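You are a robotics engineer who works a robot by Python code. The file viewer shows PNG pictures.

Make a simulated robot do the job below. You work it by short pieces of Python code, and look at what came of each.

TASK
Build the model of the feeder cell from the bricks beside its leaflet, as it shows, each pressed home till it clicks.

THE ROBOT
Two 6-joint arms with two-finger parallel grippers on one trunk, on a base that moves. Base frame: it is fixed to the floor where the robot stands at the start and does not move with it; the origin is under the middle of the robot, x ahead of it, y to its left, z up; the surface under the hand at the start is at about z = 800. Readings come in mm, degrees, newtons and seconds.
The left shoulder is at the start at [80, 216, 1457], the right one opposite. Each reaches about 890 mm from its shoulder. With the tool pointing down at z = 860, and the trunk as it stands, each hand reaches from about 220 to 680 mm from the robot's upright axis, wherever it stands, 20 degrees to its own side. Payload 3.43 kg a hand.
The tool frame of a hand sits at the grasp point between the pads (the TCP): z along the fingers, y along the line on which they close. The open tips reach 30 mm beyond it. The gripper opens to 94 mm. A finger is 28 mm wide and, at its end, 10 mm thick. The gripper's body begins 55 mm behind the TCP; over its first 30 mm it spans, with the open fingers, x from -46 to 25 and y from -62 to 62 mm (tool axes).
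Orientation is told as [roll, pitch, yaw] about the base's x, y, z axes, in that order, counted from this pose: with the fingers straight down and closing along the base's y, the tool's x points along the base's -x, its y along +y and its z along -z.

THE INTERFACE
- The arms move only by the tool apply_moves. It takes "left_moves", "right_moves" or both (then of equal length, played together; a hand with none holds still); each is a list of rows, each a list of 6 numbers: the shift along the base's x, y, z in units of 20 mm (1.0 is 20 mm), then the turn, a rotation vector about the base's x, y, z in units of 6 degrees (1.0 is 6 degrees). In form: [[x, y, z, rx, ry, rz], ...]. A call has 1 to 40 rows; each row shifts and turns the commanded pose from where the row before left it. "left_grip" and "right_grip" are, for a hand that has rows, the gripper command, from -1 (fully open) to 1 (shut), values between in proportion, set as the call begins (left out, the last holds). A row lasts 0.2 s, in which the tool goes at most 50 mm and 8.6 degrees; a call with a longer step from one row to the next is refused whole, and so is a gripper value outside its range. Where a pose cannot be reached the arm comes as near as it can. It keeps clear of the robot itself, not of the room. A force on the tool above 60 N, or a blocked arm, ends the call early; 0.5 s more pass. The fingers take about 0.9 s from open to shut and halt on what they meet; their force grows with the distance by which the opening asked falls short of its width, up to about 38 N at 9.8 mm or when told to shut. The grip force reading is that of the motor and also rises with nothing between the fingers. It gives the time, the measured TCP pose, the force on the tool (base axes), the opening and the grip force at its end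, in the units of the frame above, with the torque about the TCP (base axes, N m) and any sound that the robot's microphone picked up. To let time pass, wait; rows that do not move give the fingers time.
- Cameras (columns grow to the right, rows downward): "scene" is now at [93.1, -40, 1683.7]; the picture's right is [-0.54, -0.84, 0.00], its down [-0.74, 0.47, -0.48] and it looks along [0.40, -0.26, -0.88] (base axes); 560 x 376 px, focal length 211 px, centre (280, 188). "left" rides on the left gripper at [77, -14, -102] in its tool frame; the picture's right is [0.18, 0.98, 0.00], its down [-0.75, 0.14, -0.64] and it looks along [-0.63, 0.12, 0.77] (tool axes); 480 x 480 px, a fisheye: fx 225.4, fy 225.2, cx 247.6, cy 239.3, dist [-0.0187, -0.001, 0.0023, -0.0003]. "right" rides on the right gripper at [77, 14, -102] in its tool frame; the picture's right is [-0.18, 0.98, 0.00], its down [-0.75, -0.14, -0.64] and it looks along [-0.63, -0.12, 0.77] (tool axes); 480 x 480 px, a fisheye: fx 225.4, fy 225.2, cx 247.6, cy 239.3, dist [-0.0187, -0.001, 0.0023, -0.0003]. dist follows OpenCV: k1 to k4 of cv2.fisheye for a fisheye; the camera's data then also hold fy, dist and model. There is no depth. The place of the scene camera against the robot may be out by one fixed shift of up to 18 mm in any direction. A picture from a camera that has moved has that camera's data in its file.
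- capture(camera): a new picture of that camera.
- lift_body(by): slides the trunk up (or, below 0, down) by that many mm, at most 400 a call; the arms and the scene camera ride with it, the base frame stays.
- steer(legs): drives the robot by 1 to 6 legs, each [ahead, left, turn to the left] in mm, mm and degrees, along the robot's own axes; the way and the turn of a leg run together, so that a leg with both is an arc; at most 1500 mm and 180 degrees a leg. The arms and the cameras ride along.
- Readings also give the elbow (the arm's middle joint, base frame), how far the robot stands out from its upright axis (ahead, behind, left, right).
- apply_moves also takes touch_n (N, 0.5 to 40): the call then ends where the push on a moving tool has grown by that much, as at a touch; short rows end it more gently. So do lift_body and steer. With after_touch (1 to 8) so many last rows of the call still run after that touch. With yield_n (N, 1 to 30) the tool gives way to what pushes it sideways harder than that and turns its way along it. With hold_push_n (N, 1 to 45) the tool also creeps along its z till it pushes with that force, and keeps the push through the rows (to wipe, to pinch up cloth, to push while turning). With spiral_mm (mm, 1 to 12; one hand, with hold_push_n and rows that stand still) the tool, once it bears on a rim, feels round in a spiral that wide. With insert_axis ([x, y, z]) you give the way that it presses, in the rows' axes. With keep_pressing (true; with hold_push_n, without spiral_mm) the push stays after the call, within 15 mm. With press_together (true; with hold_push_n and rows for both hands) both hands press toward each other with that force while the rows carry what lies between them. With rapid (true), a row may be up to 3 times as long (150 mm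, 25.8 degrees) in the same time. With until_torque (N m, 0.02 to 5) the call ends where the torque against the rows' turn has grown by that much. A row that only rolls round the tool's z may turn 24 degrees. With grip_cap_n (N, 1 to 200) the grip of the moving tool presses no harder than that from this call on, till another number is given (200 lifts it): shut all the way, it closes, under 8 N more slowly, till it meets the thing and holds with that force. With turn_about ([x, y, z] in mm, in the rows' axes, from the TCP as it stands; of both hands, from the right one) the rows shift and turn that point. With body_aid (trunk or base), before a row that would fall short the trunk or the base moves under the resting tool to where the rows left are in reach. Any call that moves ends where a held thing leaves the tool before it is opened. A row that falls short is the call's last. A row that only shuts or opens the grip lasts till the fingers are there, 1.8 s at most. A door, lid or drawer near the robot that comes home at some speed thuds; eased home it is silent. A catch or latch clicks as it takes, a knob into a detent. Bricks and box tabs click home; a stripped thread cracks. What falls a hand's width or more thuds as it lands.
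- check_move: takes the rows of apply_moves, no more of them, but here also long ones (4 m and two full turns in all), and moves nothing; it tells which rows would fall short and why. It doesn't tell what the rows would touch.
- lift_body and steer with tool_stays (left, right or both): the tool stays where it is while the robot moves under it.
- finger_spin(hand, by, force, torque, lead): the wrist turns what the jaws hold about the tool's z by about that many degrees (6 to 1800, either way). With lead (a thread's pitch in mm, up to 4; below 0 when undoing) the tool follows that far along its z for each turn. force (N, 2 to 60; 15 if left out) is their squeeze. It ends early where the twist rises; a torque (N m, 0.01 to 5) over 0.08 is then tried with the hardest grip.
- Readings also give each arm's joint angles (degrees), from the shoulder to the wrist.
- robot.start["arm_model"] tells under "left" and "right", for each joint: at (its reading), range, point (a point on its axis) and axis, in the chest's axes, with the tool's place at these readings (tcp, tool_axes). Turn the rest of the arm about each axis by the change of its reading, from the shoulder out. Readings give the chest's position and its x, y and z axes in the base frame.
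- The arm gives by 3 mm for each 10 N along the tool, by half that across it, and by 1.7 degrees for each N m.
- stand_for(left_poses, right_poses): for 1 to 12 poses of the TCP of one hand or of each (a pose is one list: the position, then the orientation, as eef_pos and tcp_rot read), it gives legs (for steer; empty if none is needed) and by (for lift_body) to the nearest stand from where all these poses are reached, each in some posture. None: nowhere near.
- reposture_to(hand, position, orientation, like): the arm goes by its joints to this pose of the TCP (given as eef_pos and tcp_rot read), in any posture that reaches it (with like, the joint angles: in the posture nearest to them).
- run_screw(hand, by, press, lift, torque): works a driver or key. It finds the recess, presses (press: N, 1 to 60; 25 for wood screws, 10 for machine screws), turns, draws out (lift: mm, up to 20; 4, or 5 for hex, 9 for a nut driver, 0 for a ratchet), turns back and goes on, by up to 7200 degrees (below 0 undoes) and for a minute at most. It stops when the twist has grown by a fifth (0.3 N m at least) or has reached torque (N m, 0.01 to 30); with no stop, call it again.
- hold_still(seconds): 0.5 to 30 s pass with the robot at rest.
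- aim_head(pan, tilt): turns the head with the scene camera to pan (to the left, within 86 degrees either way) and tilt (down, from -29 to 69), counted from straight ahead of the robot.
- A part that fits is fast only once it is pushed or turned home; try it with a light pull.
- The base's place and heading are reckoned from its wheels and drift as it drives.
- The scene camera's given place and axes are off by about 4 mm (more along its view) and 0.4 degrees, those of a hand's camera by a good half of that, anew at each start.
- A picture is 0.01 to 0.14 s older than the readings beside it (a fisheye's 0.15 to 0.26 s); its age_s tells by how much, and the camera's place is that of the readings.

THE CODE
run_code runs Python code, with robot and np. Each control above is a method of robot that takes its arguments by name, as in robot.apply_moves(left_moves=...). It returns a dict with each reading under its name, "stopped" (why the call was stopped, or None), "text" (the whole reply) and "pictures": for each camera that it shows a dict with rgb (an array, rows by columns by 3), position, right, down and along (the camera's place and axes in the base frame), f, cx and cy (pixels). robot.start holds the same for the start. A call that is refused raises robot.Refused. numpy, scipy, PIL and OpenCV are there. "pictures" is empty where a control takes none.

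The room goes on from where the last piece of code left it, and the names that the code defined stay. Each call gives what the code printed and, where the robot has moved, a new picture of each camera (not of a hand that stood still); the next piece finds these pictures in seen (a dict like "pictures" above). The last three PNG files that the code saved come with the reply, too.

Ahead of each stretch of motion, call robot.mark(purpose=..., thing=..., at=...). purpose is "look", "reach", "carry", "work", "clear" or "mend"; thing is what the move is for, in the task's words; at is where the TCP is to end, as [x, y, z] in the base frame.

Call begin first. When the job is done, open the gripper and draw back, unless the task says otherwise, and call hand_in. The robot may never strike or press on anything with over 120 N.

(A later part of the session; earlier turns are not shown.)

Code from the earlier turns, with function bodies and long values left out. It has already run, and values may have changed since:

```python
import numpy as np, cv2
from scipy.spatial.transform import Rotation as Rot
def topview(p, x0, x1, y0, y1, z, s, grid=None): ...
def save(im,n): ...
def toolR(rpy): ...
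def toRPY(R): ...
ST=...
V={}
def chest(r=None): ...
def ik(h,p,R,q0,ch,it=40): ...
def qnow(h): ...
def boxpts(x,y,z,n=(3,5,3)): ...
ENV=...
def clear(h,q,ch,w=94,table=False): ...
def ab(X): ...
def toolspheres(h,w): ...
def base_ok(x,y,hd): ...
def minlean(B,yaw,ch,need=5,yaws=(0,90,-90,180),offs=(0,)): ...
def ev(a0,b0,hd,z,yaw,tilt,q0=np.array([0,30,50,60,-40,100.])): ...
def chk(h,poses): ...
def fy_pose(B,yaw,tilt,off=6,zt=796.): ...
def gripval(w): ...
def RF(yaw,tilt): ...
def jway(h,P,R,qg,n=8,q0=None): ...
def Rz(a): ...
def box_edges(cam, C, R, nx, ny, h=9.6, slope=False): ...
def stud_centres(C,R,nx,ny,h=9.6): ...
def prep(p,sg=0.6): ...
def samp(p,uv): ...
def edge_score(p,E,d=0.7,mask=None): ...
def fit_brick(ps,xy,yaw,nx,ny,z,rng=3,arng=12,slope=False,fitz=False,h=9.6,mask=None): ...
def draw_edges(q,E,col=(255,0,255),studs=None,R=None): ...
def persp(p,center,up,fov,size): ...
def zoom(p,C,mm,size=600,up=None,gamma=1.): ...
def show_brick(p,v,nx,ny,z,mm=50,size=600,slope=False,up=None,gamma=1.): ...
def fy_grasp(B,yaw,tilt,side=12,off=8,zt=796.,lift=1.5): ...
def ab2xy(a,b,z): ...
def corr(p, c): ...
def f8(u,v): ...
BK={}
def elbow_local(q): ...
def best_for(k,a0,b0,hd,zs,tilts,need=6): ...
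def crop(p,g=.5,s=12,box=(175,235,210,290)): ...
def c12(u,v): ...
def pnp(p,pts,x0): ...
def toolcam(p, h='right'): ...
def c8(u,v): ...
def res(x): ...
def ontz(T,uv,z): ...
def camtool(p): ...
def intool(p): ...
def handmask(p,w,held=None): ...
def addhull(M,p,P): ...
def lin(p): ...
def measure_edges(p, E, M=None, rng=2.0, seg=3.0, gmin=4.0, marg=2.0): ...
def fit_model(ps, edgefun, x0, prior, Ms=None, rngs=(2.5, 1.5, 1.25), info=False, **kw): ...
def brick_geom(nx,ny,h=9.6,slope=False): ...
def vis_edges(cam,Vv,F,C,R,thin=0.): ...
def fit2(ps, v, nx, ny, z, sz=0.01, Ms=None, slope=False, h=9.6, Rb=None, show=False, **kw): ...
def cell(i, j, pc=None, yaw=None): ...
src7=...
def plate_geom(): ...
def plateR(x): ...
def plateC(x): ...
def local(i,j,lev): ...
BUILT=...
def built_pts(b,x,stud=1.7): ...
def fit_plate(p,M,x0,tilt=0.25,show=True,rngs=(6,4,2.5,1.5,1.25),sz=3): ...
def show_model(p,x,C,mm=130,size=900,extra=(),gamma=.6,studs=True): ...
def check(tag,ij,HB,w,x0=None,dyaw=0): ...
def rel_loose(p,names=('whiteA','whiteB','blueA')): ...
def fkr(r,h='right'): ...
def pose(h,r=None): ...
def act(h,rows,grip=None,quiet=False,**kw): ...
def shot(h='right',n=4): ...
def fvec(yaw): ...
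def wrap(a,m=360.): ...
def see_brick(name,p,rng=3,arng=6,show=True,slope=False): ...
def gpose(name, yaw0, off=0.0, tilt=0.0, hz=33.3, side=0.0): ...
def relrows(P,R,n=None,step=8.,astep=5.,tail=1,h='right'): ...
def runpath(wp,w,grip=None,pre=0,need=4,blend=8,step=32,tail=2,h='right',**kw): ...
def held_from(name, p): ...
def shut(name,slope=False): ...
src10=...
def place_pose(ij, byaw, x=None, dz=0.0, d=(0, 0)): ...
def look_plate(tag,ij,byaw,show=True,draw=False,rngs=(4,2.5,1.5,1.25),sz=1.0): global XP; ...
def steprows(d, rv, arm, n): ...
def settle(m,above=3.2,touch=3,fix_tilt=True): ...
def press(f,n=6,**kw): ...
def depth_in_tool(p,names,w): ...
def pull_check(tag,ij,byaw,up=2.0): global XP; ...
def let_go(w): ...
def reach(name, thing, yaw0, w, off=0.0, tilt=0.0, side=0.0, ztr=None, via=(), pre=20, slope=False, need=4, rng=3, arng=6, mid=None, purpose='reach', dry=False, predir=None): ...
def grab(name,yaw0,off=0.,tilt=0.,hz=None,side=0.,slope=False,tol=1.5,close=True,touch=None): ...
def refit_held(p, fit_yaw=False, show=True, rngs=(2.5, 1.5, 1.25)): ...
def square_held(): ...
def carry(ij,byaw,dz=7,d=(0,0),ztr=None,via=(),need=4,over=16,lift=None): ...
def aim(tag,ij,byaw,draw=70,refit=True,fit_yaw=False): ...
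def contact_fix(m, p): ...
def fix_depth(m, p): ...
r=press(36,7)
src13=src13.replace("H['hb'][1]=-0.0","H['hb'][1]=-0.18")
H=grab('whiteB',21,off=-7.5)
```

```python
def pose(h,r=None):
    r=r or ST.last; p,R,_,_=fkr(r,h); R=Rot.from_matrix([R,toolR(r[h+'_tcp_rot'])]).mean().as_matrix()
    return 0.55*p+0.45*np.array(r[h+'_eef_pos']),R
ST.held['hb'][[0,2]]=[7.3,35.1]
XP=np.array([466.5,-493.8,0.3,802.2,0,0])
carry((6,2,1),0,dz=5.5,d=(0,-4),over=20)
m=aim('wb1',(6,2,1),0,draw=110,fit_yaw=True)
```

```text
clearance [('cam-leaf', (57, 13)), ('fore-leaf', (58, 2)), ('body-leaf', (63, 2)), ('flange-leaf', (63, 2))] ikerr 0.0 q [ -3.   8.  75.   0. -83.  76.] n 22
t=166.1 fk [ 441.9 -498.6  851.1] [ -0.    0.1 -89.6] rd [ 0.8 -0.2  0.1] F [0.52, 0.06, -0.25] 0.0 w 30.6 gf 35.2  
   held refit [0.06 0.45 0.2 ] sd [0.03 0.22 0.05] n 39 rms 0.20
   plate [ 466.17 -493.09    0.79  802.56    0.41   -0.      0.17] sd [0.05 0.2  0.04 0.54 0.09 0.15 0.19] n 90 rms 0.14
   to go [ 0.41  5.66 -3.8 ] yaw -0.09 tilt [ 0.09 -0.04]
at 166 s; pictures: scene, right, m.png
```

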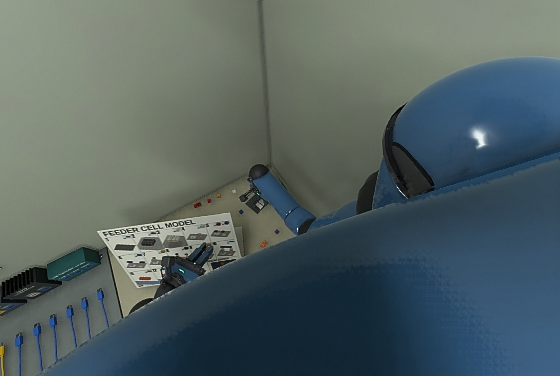

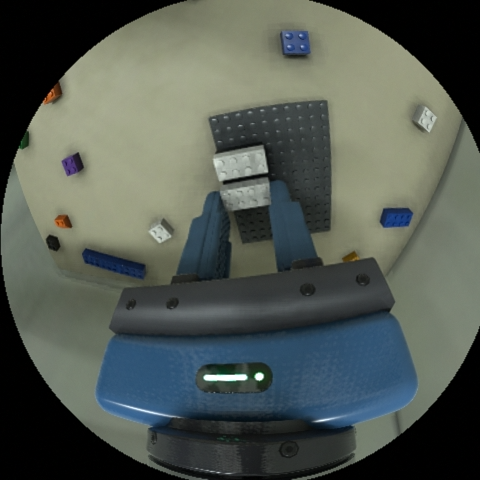

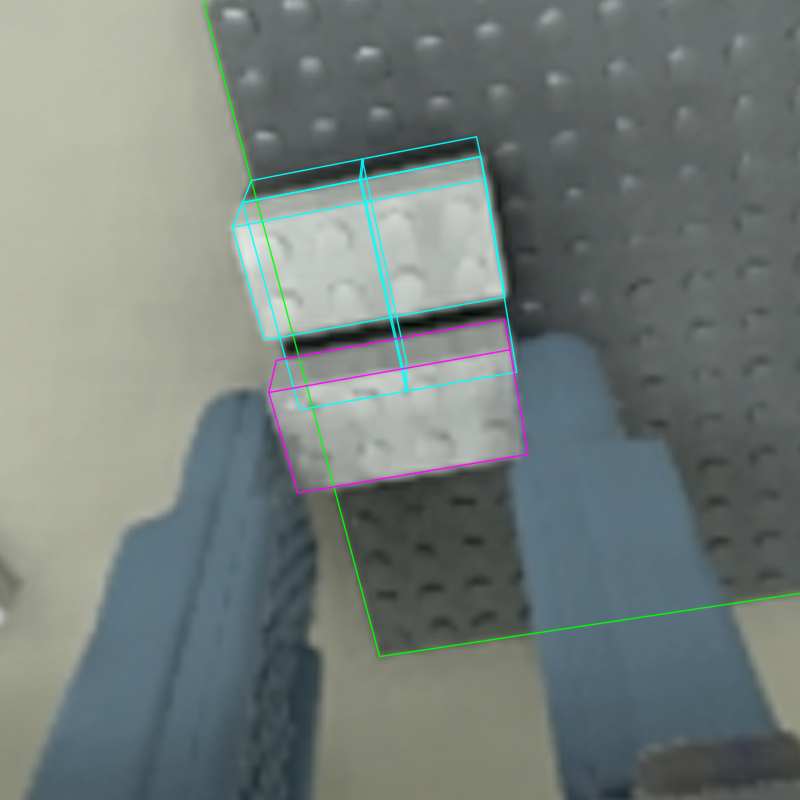

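```python
src10=src10.replace("x=fit_plate(p,M,[XP[0],XP[1],XP[2],ZT+3.2,0,0]","t0=Rz(toRPY(R)[2])@np.array([-0.1,0.4,0]); x=fit_plate(p,M,[XP[0],XP[1],XP[2],ZT+3.4,t0[0],t0[1]]")
exec(src10); open('h10.py','w').write(src10)
src7=src7.replace("x0=np.array([x1[0],x1[1],x1[2],x0[3],0,0])","x0=np.array([x1[0],x1[1],x1[2],x0[3],x0[4],x0[5]])").replace("PT=1.6","PT=3.2"); exec(src7); open('h7.py','w').write(src7)
m[0][1]+=0.2
r=settle(m,above=3.8,touch=2)
m=aim('wb2',(6,2,1),0,draw=70,refit=False); dd=contact_fix(m,V['wb2'])
```

```text
t=168.2 fk [ 442.1 -492.8  848. ] [ -0.    0.1 -89.6] rd [-0.3 -0.5  0.1] F [0.0, -0.1, 0.6] 0.6 w 30.6 gf 35.4  stopped in row 8 (right hand): the force on the tool changed by as much as was asked; the commanded pose now lies on the row's line, as far along as t
   plate [ 465.89 -492.85    0.44  802.18    0.5     0.17    0.29] sd [0.05 0.23 0.04 0.55 0.09 0.17 0.2 ] n 92 rms 0.13
   to go [ 0.03  0.21 -1.02] yaw -0.44 tilt [ 0.09 -0.04]
   if on the studs: [-0.03 -0.13 -1.7 ]
at 168 s; pictures: scene, right, m.png
```

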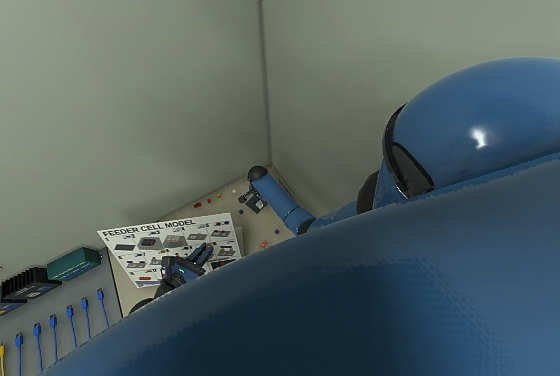

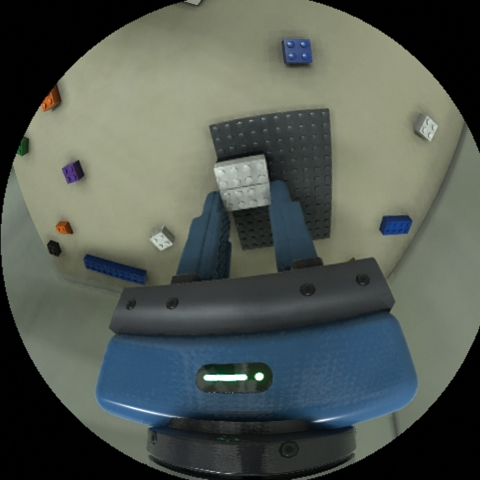

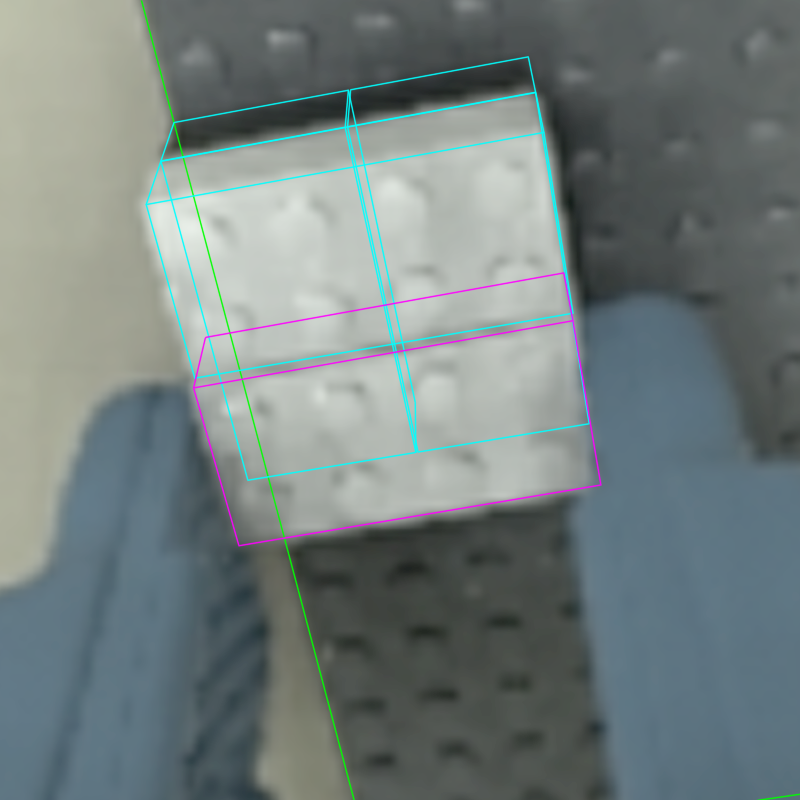

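```python
src14 = r'''
def clicked(r): return 'click' in str(r.get('heard',''))
def press_home(tag,ij,byaw,f=36,n=7):
    robot.mark(purpose='work',thing=ST.thing,at=list(pose('right')[0]-[0,0,1.5]))
    r=press(f,n); print('   moment',r['right_moment']); m=look_plate(tag,ij,byaw,show=False); return clicked(r),m
def pull_check(tag,ij,byaw,up=2.2):
    global XP
    r0=press(1,6,quiet=True)
    m0=look_plate(tag+'a',ij,byaw,show=False); X1=XP.copy(); z0=pose('right')[0][2]
    r1=act('right',[[0,0,up/20,0,0,0],[0.]*6,[0.]*6],quiet=True)
    m1=look_plate(tag+'b',ij,byaw,show=False,sz=4); z1=pose('right')[0][2]; XP=X1
    gap=m0[0][2]-m1[0][2]; print('   pull: force before %.1f after %.1f, hand rose %.1f, gap grew %.2f'%(r0['right_force'][2],r1['right_force'][2],z1-z0,gap),r0.get('heard'),r1.get('heard'))
    if gap>1.0: print('   NOT FAST?'); return False
    act('right',[[0,0,-(up-0.4)/20,0,0,0]],quiet=True)
    H=ST.held; BUILT.append((H['name'],ij[0],ij[1],ij[2],H['nx'],H['ny'],byaw,H['slope'])); return True
'''
open('h14.py','w').write(src14); exec(src14)
ok,m=press_home('wb3',(6,2,1),0)
if ok and pull_check('wb4',(6,2,1),0):
    let_go(39)
    reach('w2A','first white 2x2 brick',19,26)
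```

```text
t=169.8 fk [ 441.7 -492.2  845.2] [  0.1   0.3 -89.5] rd [ 0.3  0.4 -0.1] F [-5.79, -0.65, 27.1] 34.3 w 30.6 gf 36.0 HEARD click 
   moment [0.19, 0.26, 0.03]
   to go [0.01 0.38 1.64] yaw -0.49 tilt [-0.08  0.05]
   to go [0.04 0.37 1.6 ] yaw -0.47 tilt [-0.    0.04]
   to go [0.03 0.42 1.77] yaw -0.46 tilt [0.05 0.01]
   pull: force before 1.8 after 0.3, hand rose 1.9, gap grew -0.17 None None
clearance [('cam-right', (43, 19)), ('body-right', (46, 19)), ('finger-right', (67, 19)), ('fore-right', (67, 19))] ikerr 0.0 q [  4.  -4.  88.   0. -84. -39.] n 20
t=177.4 fk [ 360.9 -520.1  853.5] [-0.   0.  18.2] rd [-0.   0.1 -1.1] F [0.09, -0.03, -0.31] 1.0 w 38.5 gf 0.1  
   fit [ 360.21 -520.37   19.96  798.8     0.18] sd [0.09 0.08 0.87 0.01 0.1 ] n 21 rms 0.14
at 177 s; pictures: scene, right, f.png
```

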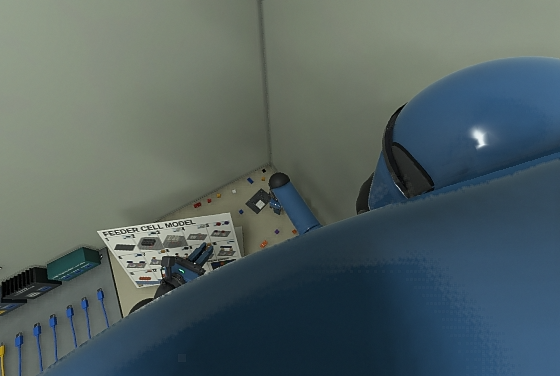

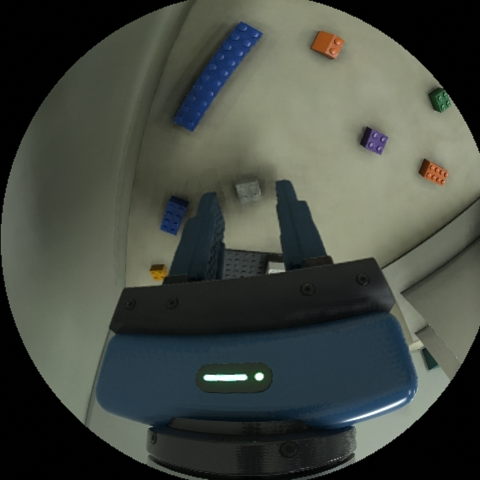

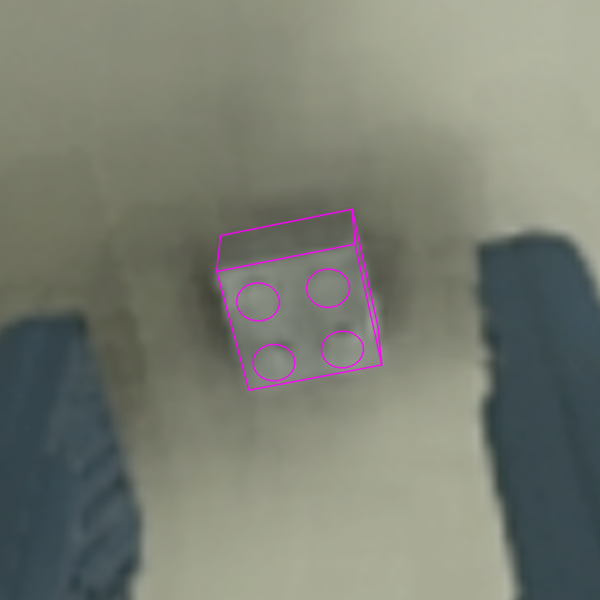

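```python
BK['w2A']['v'][2]=19.2
H=grab('w2A',19,tol=3)
if H:
    square_held(); print(H['hb'])
    carry((11,2,0),0,dz=6,over=22)
    m=aim('wc1',(11,2,0),0,draw=110)
```

```text
t=179.0 fk [ 360.6 -521.3  833. ] [-0.   0.  19.2] rd [ 0.4  0.4 -0.7] F [0.01, -0.3, 0.02] 0.0 w 25.4 gf 0.0  
   fit [ 360.74 -520.35   20.15  798.8     0.38] sd [0.14 0.07 0.85 0.01 0.09] n 20 rms 0.23
   brick in tool [-0.49  0.89 34.2 ] yaw off 0.96
t=180.8 fk [ 360.5 -521.3  833.2] [ 0.   0.1 19.2] rd [ 0.7  0.3 -0.5] F [-0.2, 0.02, 0.51] 1.6 w 15.3 gf 7.7  
   fit [ 360.96 -521.14   17.58  798.8    -0.08] sd [1.56 4.75 5.5  0.01 0.18] n 6 rms 0.04
   held [-0.59  0.   34.4 ] yaw off -1.61
[-0.58940075 -0.18       34.40225518]
clearance [('cam-right', (41, 0)), ('body-right', (45, 0)), ('fore-right', (66, 0)), ('flange-right', (67, 0))] ikerr 0.0 q [  1.   9.  71.  -0. -80. -18.] n 10
t=182.9 fk [ 442.1 -524.   842.4] [-0.3  0.3  0.5] rd [ 0.   0.1 -1.2] F [0.56, -0.53, -0.52] 0.3 w 14.4 gf 37.7  
   held refit [ 0.08 -0.    0.22] sd [0.09 0.01 0.12] n 12 rms 0.21
   plate [ 466.17 -493.16    0.59  803.11   -0.06    0.48   -0.05] sd [0.32 0.07 0.08 0.49 0.15 0.16 0.2 ] n 74 rms 0.13
   to go [ 0.1  -1.02 -4.69] yaw 0.09 tilt [ 0.27 -0.2 ]
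at 183 s; pictures: scene, right, g.png, m.png
```

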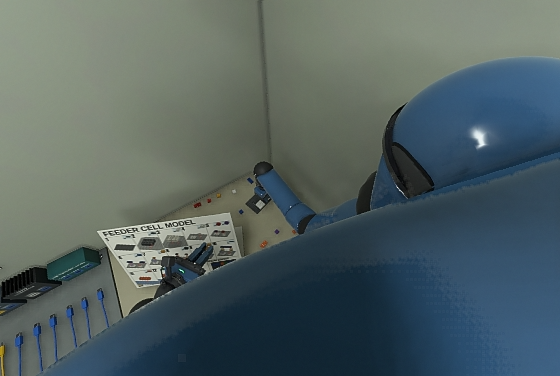

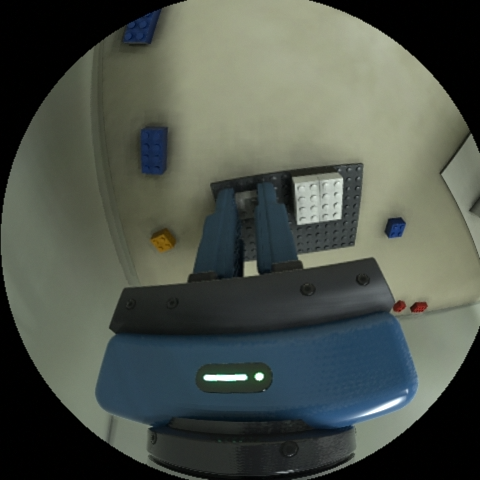

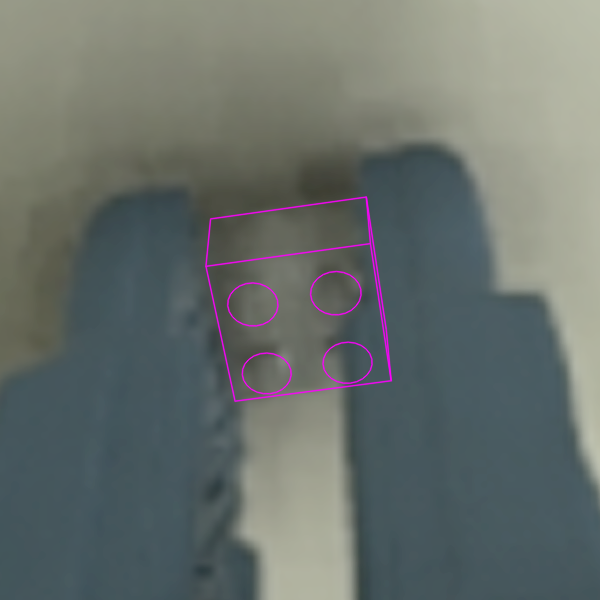

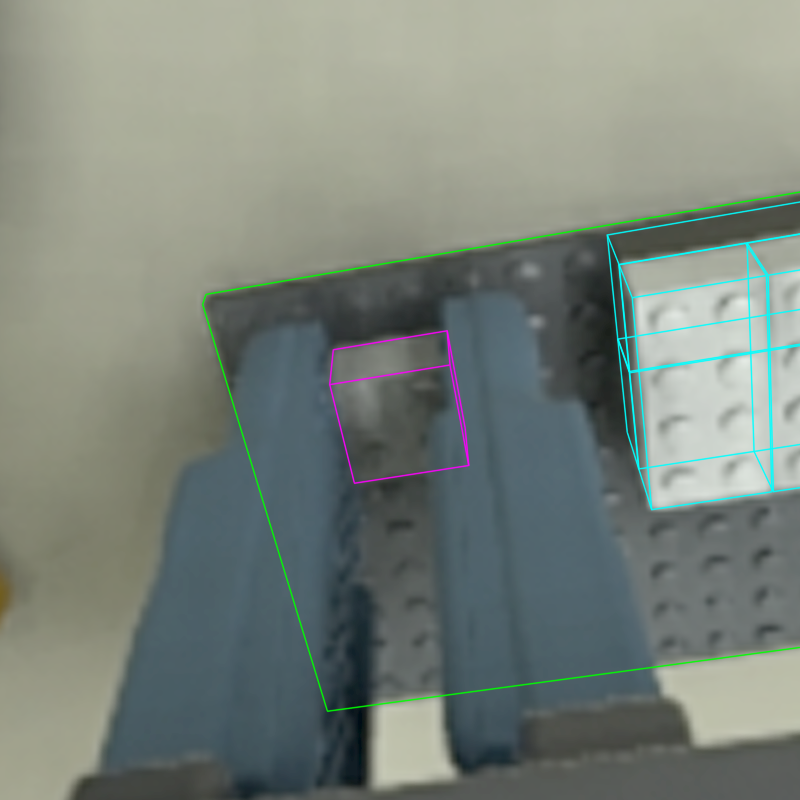

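```python
src15 = r'''
def contact_fix(m,p,show=True):
    d=m[0]; P,R=camtool(p); s=P+R@ST.held['hb']-p['position']; dd=d-s*((1.7+d[2])/s[2])
    if show: print('   if on the studs:',np.round(dd,2))
    return dd
def slide(dd,extra=0.5,f=4):
    L=np.linalg.norm(dd[:2]); v=dd[:2]/L*(L+extra); n=max(int(np.ceil((L+extra)/0.5)),2)
    kw=dict(insert_axis=[0,0,-1]) if abs(toRPY(pose('right')[1])[1])>2 else {}
    return act('right',[[0.]*6]*2+[[v[0]/20/n,v[1]/20/n,0,0,0,0]]*n+[[0.]*6]*2,hold_push_n=f,**kw)
def seat(tag,ij,byaw,m,f=28,above=3.6,tol=0.5):
    r=settle(m,above=above,touch=2,fix_tilt=np.abs(m[2]).max()>0.6)
    m=look_plate(tag+'t',ij,byaw,draw=70,show=False); dd=contact_fix(m,V[tag+'t'])
    if not r['stopped']: print('   no touch'); return False,m
    if np.linalg.norm(dd[:2])>2.5: print('   far off'); return False,m
    if np.linalg.norm(dd[:2])>tol:
        z0=m[0][2]; slide(dd); m2=look_plate(tag+'s',ij,byaw,show=False); sunk=m2[0][2]-z0; print('   sank %.2f'%sunk)
        if sunk<0.3:
            dd=contact_fix(m2,V[tag+'s'])
            if np.linalg.norm(dd[:2])>0.45: return False,m2
    return press_home(tag+'p',ij,byaw,f)
'''
open('h15.py','w').write(src15); exec(src15)
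ok,m=seat('wc',(11,2,0),0,m,f=26); print(ok)
```

```text
t=185.2 fk [ 441.5 -525.   838.5] [-0.3  0.3  0.6] rd [ 0.1  0.6 -0.6] F [0.3, 0.1, -0.4] -0.4 w 14.4 gf 37.6  stopped in row 9 (right hand): the force on the tool changed by as much as was asked; the commanded pose now lies on the row's line, as far along as t
   to go [ 0.47 -0.12 -0.49] yaw -0.02 tilt [ 0.27 -0.2 ]
   if on the studs: [ 1.16 -0.25 -1.7 ]
t=187.0 fk [ 443.4 -525.2  838.2] [-0.3  0.3  0.5] rd [ 0.1  0.9 -0.7] F [-0.24, 0.05, 3.03] 3.6 w 14.4 gf 38.2  
   to go [-0.72  0.02 -0.01] yaw 0.06 tilt [ 0.27 -0.24]
   sank 0.48
t=188.6 fk [ 443.6 -524.1  836.3] [-0.3  0.1  0.5] rd [-0.3 -0.5 -0.7] F [-6.13, 0.15, 22.24] 23.7 w 14.4 gf 37.6 HEARD click 
   moment [0.08, 0.13, 0.02]
   to go [-0.77  0.08  1.36] yaw 0.04 tilt [ 0.31 -0.02]
True
at 189 s; pictures: scene, right, m.png
```

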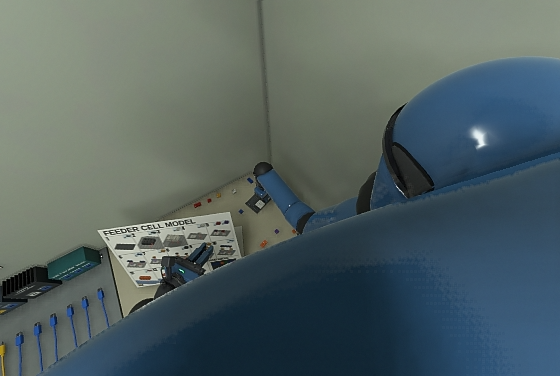

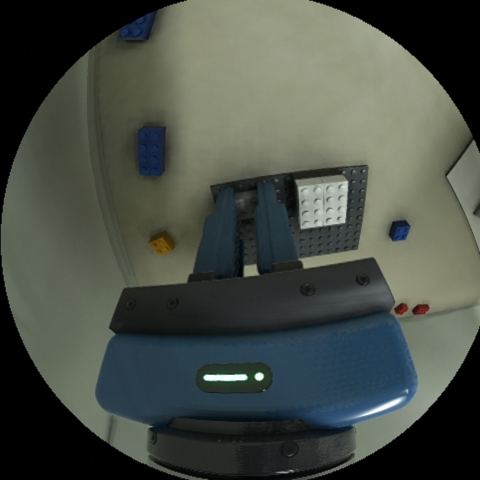

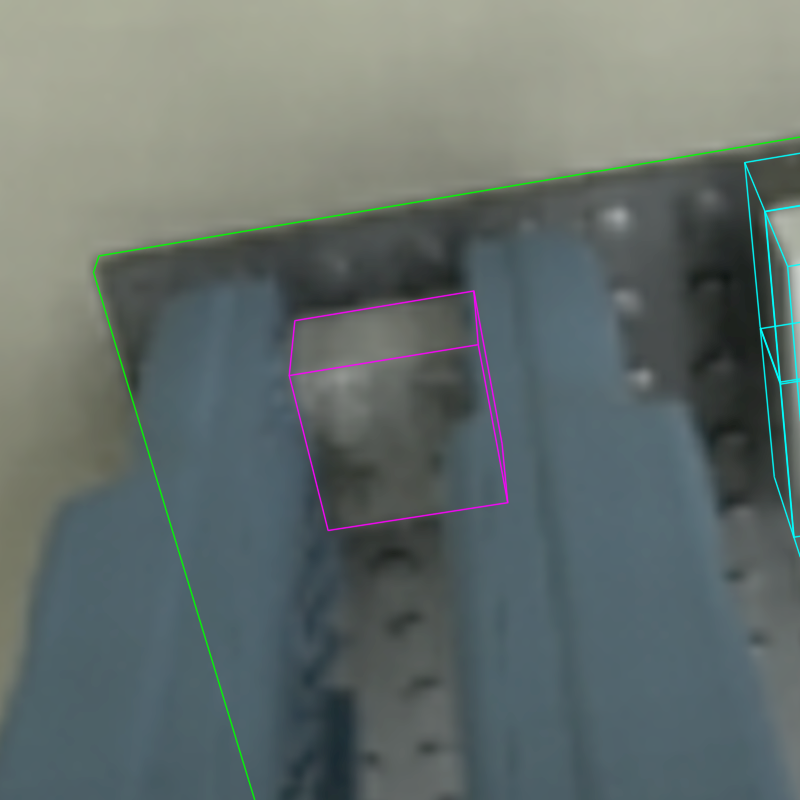

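```python
if pull_check('wc4',(11,2,0),0): let_go(24)
ZT=799.6; ENV['zt']=ZT
src10=src10.replace("ZT+3.4","ZT+3.2"); exec(src10)
p=V['wb2']; save(topview(p,480,700,-700,-330,ZT,3.6,20),'a.png')
for k in ('w2B','blueB','spareB'): print(k,np.round(BK[k]['v'],1)); see_brick(k,p,rng=4,arng=6)
```

```text
to go [-0.83  0.1   1.45] yaw 0.06 tilt [ 0.12 -0.19]
   to go [-0.87  0.09  1.49] yaw 0.06 tilt [ 0.2  -0.25]
   pull: force before 0.4 after -0.3, hand rose 1.1, gap grew -0.04 None None
w2B [ 593.2 -443.5  -28.9]
   fit [ 590.49 -446.7   -27.4   799.6    -0.14] sd [0.11 0.09 1.03 0.01 0.09] n 21 rms 0.22
blueB [ 578.6 -539.9   -8.6]
   fit [ 575.26 -542.42   -5.38  799.6    -0.19] sd [0.08 0.06 0.35 0.01 0.04] n 43 rms 0.13
spareB [ 490.3 -395.5   -3. ]
   fit [ 488.58 -395.43   -3.72  799.6    -0.12] sd [0.06 0.11 0.83 0.01 0.09] n 19 rms 0.33
at 192 s; pictures: scene, right, a.png
```

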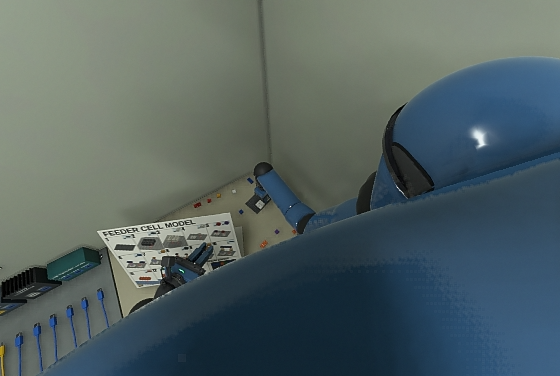

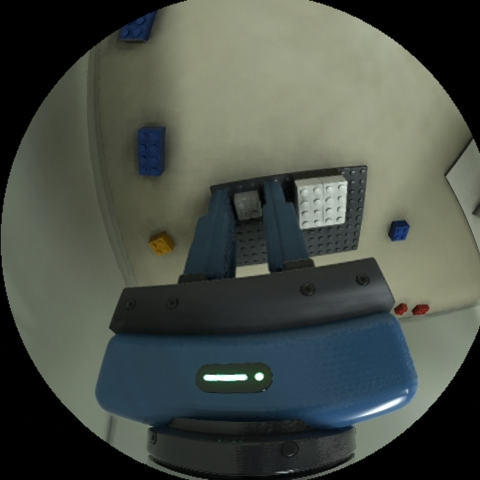

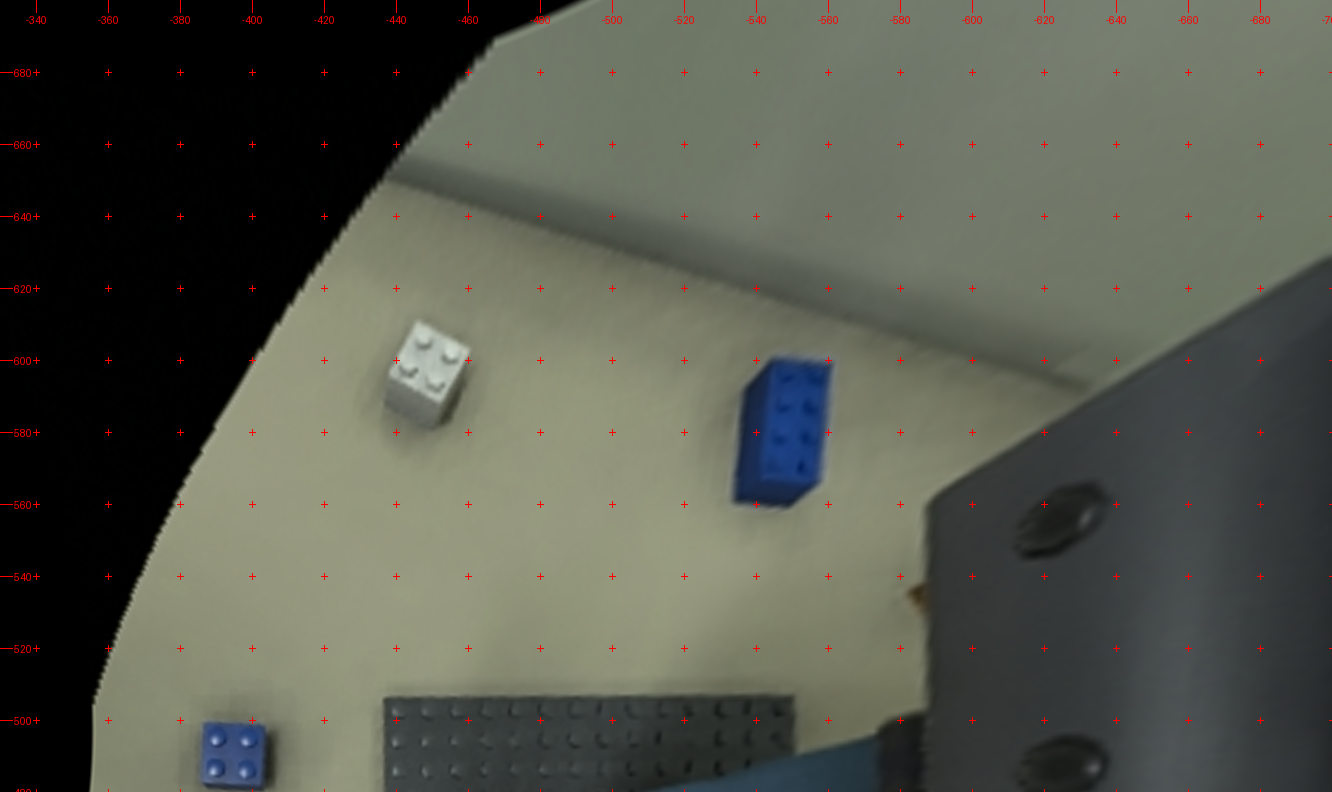

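```python
ENV['back']=745.; HZ=34.0
reach('w2B','second white 2x2 brick',-27,26,off=5.5,ztr=868)
```

```text
clearance [('box-back', (8, 9)), ('fore-back', (23, 7)), ('body-back', (24, 7)), ('flange-back', (24, 7))] ikerr 0.0 q [-12.  41.  21.   0. -62.  23.] n 10
t=195.3 fk [ 586.1 -444.6  853.8] [ -0.1   0.1 -27.3] rd [-0.2  0.  -0.5] F [0.01, -0.41, -0.44] 0.3 w 25.2 gf 0.1  
   fit [ 589.66 -447.28  -28.48  799.6     0.03] sd [0.07 0.07 0.64 0.01 0.07] n 24 rms 0.10
at 195 s; pictures: scene, right, f.png
```

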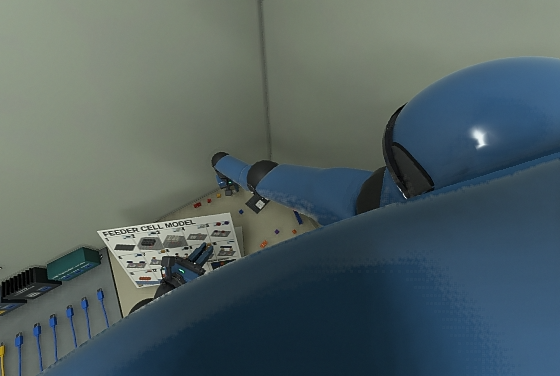

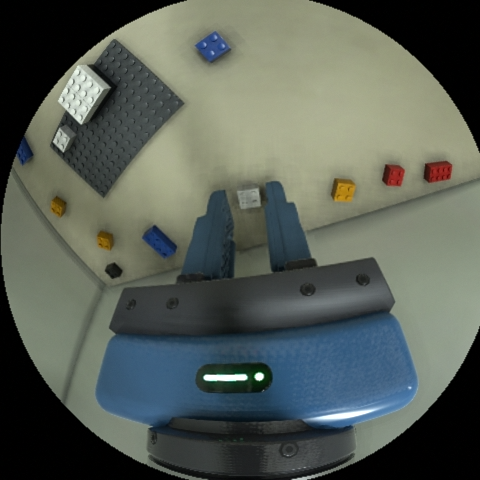

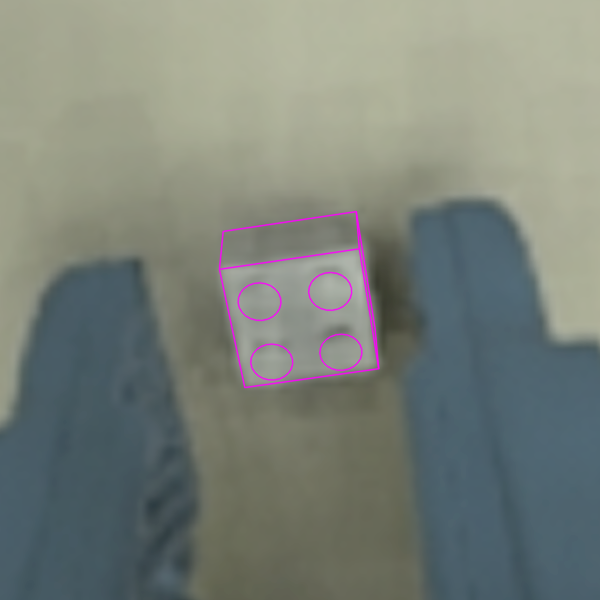

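```python
p=V['w2B_far']
for k in ('red','yel3','spareR','blueB','yel2','yel1','k2B'): print(k,np.round(BK[k]['v'],1),end=''); see_brick(k,p,rng=4,arng=6)
print({k:ab(BK[k]['v']).tolist() for k in ('red','yel3','blueB','yel2','yel1','k2B')})
save(topview(p,540,720,-480,-240,ZT,5,20),'a.png')
ch0=chest(); print(ch0[0],ST.last['trunk travel left (down, up)'])
def evalgrasp(k,yaw0,tilt,off,z,hz=32.4,side=0,pre=20,w=25,roll=0):
    ch=(np.array([ch0[0][0],ch0[0][1],z]),ch0[1]); P,R=gpose(k,yaw0,off,tilt,hz,side); out=[]; qs=[]
    for dz in (0,pre):
        q,e=ik('right',P+[0,0,dz],R,np.array([-15,30,40,0,-60,-yaw0-16.]),ch); c=clear('right',q,ch,w,True); qs.append(q); out.append((e,c))
    c={k2:min(out[0][1][k2],out[1][1][k2]) for k2 in out[0][1]}
    return max(o[0] for o in out),sorted([(round(v),k2) for k2,v in c.items()])[:3],round(qs[0][2])
for k in ('red','yel3'):
    for tilt,off in ((-12,4),(-16,2),(-20,0)):
        for z in (1420,1435,1450,1465):
            e,c,el=evalgrasp(k,-37,tilt,off,z); print(k,tilt,off,z,round(e),c,el)
```

```text
red [ 646.1 -332.   -36.3]   fit [ 642.97 -335.8   -33.57  799.6    -0.22] sd [0.07 0.06 0.65 0.01 0.05] n 28 rms 0.18
yel3 [ 632.5 -378.9  -39.2]   fit [ 629.5  -382.98  -39.54  799.6    -0.22] sd [0.07 0.05 0.66 0.01 0.06] n 30 rms 0.25
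spareR [ 669.2 -280.7   65.8]   fit [ 666.99 -284.55   68.58  799.6    -0.27] sd [0.07 0.09 0.31 0.01 0.04] n 45 rms 0.23
blueB [ 575.3 -542.4   -5.4]   fit [ 574.99 -542.81   -5.45  799.6    -0.23] sd [0.09 0.07 0.45 0.01 0.05] n 38 rms 0.11
yel2 [ 535.3 -590.7  -59.6]   fit [ 533.58 -592.81  -56.48  799.6    -0.18] sd [0.08 0.11 1.13 0.01 0.06] n 30 rms 0.23
yel1 [ 468.9 -601.    11.2]   fit [ 467.29 -603.09   13.79  799.6    -0.35] sd [0.12 0.15 1.26 0.01 0.08] n 30 rms 0.34
k2B [ 566.1 -628.4  -15.8]   fit [ 563.68 -630.24  -15.7   799.6    -0.24] sd [0.09 0.16 1.22 0.01 0.05] n 28 rms 0.26
{'red': [710.9, -144.6], 'yel3': [711.0, -193.7], 'blueB': [702.9, -362.4], 'yel2': [677.0, -421.9], 'yel1': [616.1, -450.1], 'k2B': [716.3, -449.5]}
[  42.6 -176.2 1489. ] [-820.0, 20.0]
red -12 4 1420 0 [(1, 'fore-leaf'), (2, 'box-back'), (15, 'body-back')] 35
red -12 4 1435 0 [(2, 'box-back'), (14, 'fore-leaf'), (15, 'body-back')] 25
red -12 4 1450 7 [(2, 'box-back'), (15, 'body-back'), (18, 'finger-back')] 17
red -12 4 1465 19 [(4, 'box-back'), (17, 'body-back'), (20, 'finger-back')] 2
red -16 2 1420 0 [(-13, 'fore-leaf'), (7, 'box-back'), (16, 'finger-back')] 40
red -16 2 1435 0 [(0, 'fore-leaf'), (7, 'box-back'), (16, 'finger-back')] 32
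red -16 2 1450 0 [(7, 'box-back'), (13, 'fore-leaf'), (16, 'finger-back')] 19
red -16 2 1465 17 [(7, 'box-back'), (16, 'finger-back'), (19, 'body-back')] 14
red -20 0 1420 0 [(-24, 'fore-leaf'), (11, 'box-back'), (15, 'finger-back')] 43
red -20 0 1435 0 [(-13, 'fore-leaf'), (11, 'box-back'), (15, 'finger-back')] 37
red -20 0 1450 0 [(0, 'fore-leaf'), (11, 'box-back'), (15, 'finger-back')] 28
red -20 0 1465 4 [(11, 'box-back'), (11, 'fore-leaf'), (15, 'finger-back')] 6
yel3 -12 4 1420 0 [(-2, 'fore-leaf'), (0, 'box-back'), (10, 'body-back')] 44
yel3 -12 4 1435 0 [(0, 'box-back'), (8, 'fore-leaf'), (10, 'body-back')] 38
yel3 -12 4 1450 0 [(0, 'box-back'), (10, 'body-back'), (16, 'finger-back')] 30
yel3 -12 4 1465 2 [(0, 'box-back'), (10, 'body-back'), (16, 'finger-back')] 9
yel3 -16 2 1420 0 [(-13, 'fore-leaf'), (4, 'box-back'), (14, 'body-back')] 48
yel3 -16 2 1435 0 [(-4, 'fore-leaf'), (4, 'box-back'), (14, 'body-back')] 42
yel3 -16 2 1450 0 [(4, 'box-back'), (7, 'fore-leaf'), (14, 'body-back')] 35
yel3 -16 2 1465 0 [(4, 'box-back'), (14, 'body-back'), (14, 'finger-back')] 25
yel3 -20 0 1420 0 [(-21, 'fore-leaf'), (8, 'box-back'), (13, 'finger-back')] 50
yel3 -20 0 1435 0 [(-14, 'fore-leaf'), (8, 'box-back'), (13, 'finger-back')] 45
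yel3 -20 0 1450 0 [(-5, 'fore-leaf'), (8, 'box-back'), (13, 'finger-back')] 39
yel3 -20 0 1465 0 [(7, 'fore-leaf'), (8, 'box-back'), (13, 'finger-back')] 31
at 195 s; pictures: a.png
```

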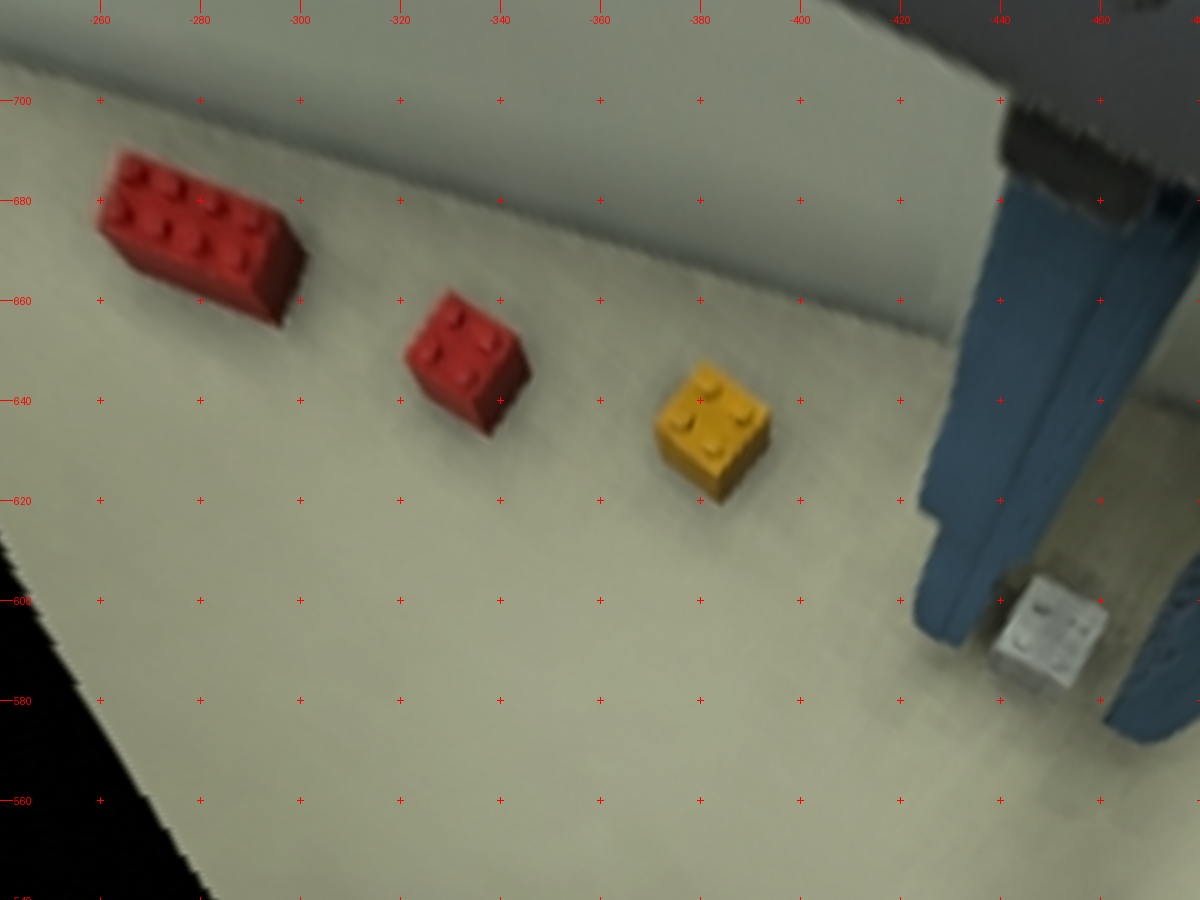

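```python
_ts=toolspheres
def toolspheres(h,w):
    L=_ts(h,w); return [(n,boxpts((-46,-25),(-21,21),(-88,-55),(2,3,3)),r) if n=='box' else (n,P,r) for n,P,r in L]
ch=(chest()[0]+[0,0,-38],chest()[1]); print(sorted([(round(v),k) for k,v in clear('left',qnow('left'),ch,15,True).items()])[:2])
r=robot.lift_body(by=-38,tool_stays='right'); ST.last=r; print(pose('right')[0],r['chest position'],r['stopped'])
p=shot(); see_brick('w2B',p,rng=2,arng=0)
H=grab('w2B',-27,off=5.5,tol=3)
if H:
    square_held(); print(H['hb'])
    carry((11,2,1),0,dz=6,over=18,lift=(-6,0,26))
    m=aim('wd1',(11,2,1),0,draw=110)
```

```text
[(37, 'finger-leaf'), (39, 'finger-strut')]
[ 586.1423405  -444.13015367  853.65887929] [42.5, -175.2, 1450.7] None
   fit [ 590.55 -446.96  -28.03  799.6     0.08] sd [0.07 0.07 0.66 0.01 0.07] n 23 rms 0.13
t=198.2 fk [ 585.  -444.   832.7] [  0.   -0.4 -28.1] rd [ 0.  -0.2 -0.3] F [-0.44, 0.21, 0.09] 0.2 w 25.2 gf 0.1  
   fit [ 590.3  -446.8   -28.6   799.6     0.04] sd [0.08 0.06 0.58 0.01 0.07] n 22 rms 0.14
   brick in tool [-5.81  0.06 33.15] yaw off -0.45
t=200.1 fk [ 585.9 -444.5  833.8] [ -0.   -0.4 -28.1] rd [-0.3 -0.7  0.3] F [-0.04, 0.16, 0.05] -0.7 w 14.8 gf 7.6  
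   fit [ 591.18 -447.3   -27.75  799.6     0.03] sd [2.34 4.49 8.83 0.01 0.26] n 4 rms 0.04
   held [-5.75  0.02 34.27] yaw off 0.40
[-5.74855494 -0.18       34.27125952]
clearance [('box-back', (10, 0)), ('body-back', (24, 0)), ('fore-back', (24, 0)), ('flange-back', (25, 0))] ikerr 0.0 q [  1.   7.  83.   0. -89. -18.] n 12
t=202.7 fk [ 436.4 -525.   851.4] [ 0.2 -0.4  0.4] rd [-0.5 -1.   0.1] F [0.13, 0.08, -0.76] -0.6 w 14.6 gf 38.5  
   held refit [-0.05  0.   -0.11] sd [0.1  0.01 0.15] n 12 rms 0.12
   plate [ 465.5  -492.2     0.6   801.49    0.05    0.42   -0.19] sd [0.4  0.1  0.08 0.61 0.16 0.17 0.21] n 74 rms 0.12
   to go [-0.5   0.56 -5.88] yaw 0.17 tilt [-0.24  0.  ]
at 203 s; pictures: scene, right, left, g.png, m.png
```

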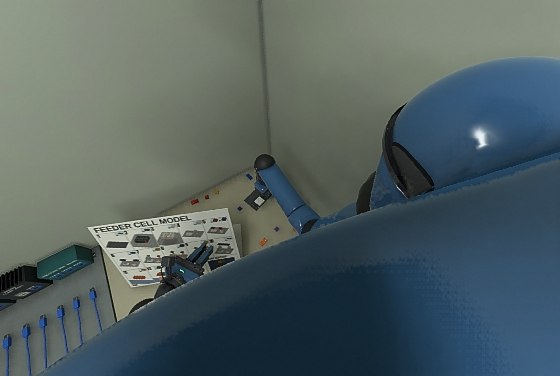

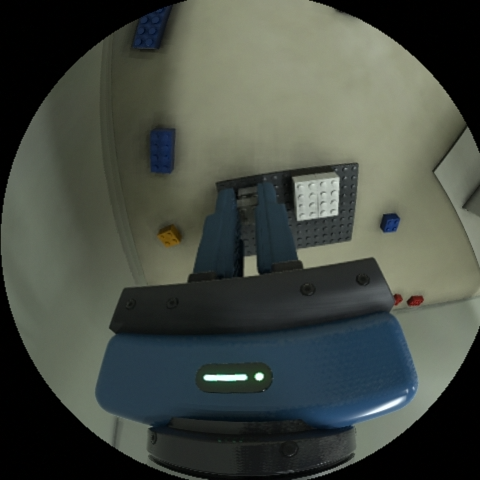

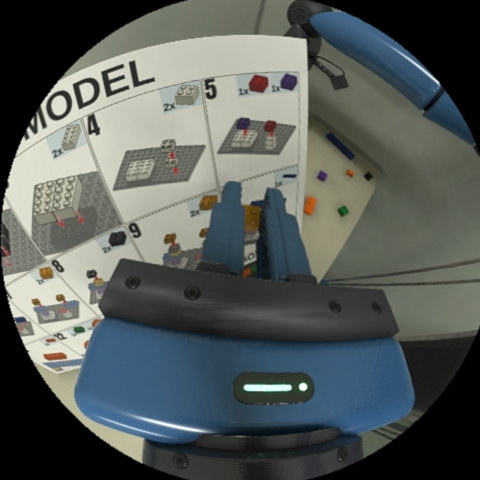

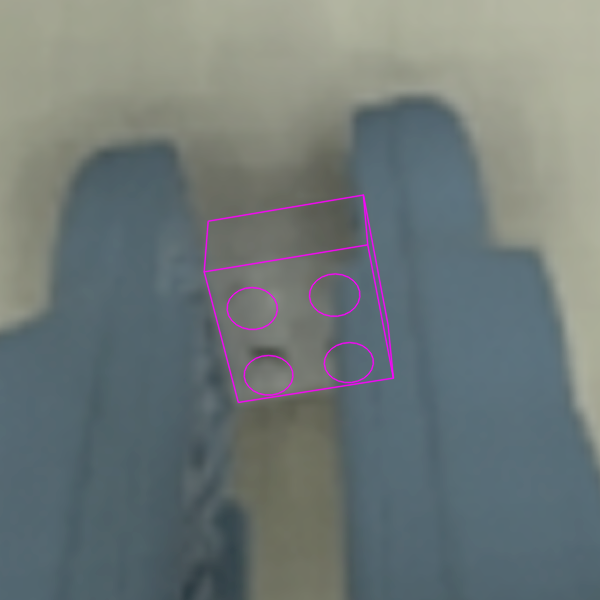

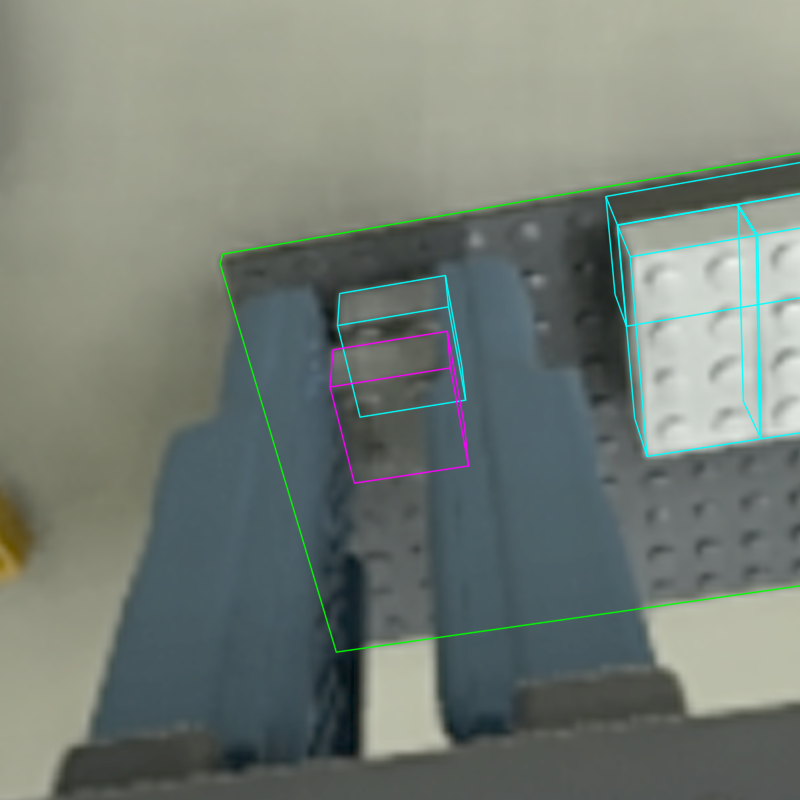

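```python
ok,m=seat('wd',(11,2,1),0,m,f=26); print(ok)
if ok and pull_check('wd4',(11,2,1),0): let_go(25)
for tilt,off in ((-10,3),(-12,2),(-12,4),(-14,1)):
    for z in (1442,1450):
        e,c,el=evalgrasp('red',-34,tilt,off,z); print(tilt,off,z,round(e),c,el)
```

```text
t=204.7 fk [ 436.6 -524.8  847.7] [ 0.2 -0.4  0.9] rd [ 0.3 -0.8  0.5] F [0.2, 0.6, 0.6] 0.6 w 14.6 gf 38.1  stopped in row 8 (right hand): the force on the tool changed by as much as was asked; the commanded pose now lies on the row's line, as far along as t
   to go [ 0.79  0.13 -1.75] yaw -0.26 tilt [-0.19  0.05]
   if on the studs: [ 0.76  0.13 -1.7 ]
t=206.3 fk [ 437.3 -523.8  847. ] [ 0.1 -0.5  0.9] rd [ 0.2 -0.1 -0.2] F [-0.68, -0.84, 4.35] 5.1 w 14.6 gf 38.2  
   to go [ 0.65 -0.37 -1.35] yaw -0.14 tilt [-0.12  0.15]
   sank 0.40
t=207.9 fk [ 437.6 -524.1  847. ] [-0.1 -0.8  0.9] rd [-0.1  0.3 -0.3] F [-5.28, -0.12, 22.85] 26.2 w 14.6 gf 38.0  
   moment [0.01, 0.04, 0.0]
   to go [ 0.33 -0.34 -0.91] yaw -0.18 tilt [0.05 0.46]
False
-10 3 1442 4 [(2, 'box-back'), (12, 'body-back'), (17, 'finger-back')] 25
-10 3 1450 22 [(2, 'box-back'), (12, 'body-back'), (17, 'finger-back')] 16
-12 2 1442 1 [(4, 'box-back'), (14, 'body-back'), (16, 'finger-back')] 9
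-12 2 1450 14 [(4, 'box-back'), (14, 'body-back'), (16, 'finger-back')] 15
-12 4 1442 0 [(6, 'box-back'), (15, 'body-back'), (18, 'finger-back')] 12
-12 4 1450 12 [(6, 'box-back'), (15, 'body-back'), (18, 'finger-back')] 16
-14 1 1442 0 [(6, 'box-back'), (15, 'body-back'), (15, 'finger-back')] 21
-14 1 1450 3 [(6, 'box-back'), (15, 'body-back'), (15, 'finger-back')] 19
at 208 s; pictures: scene, right, m.png
```

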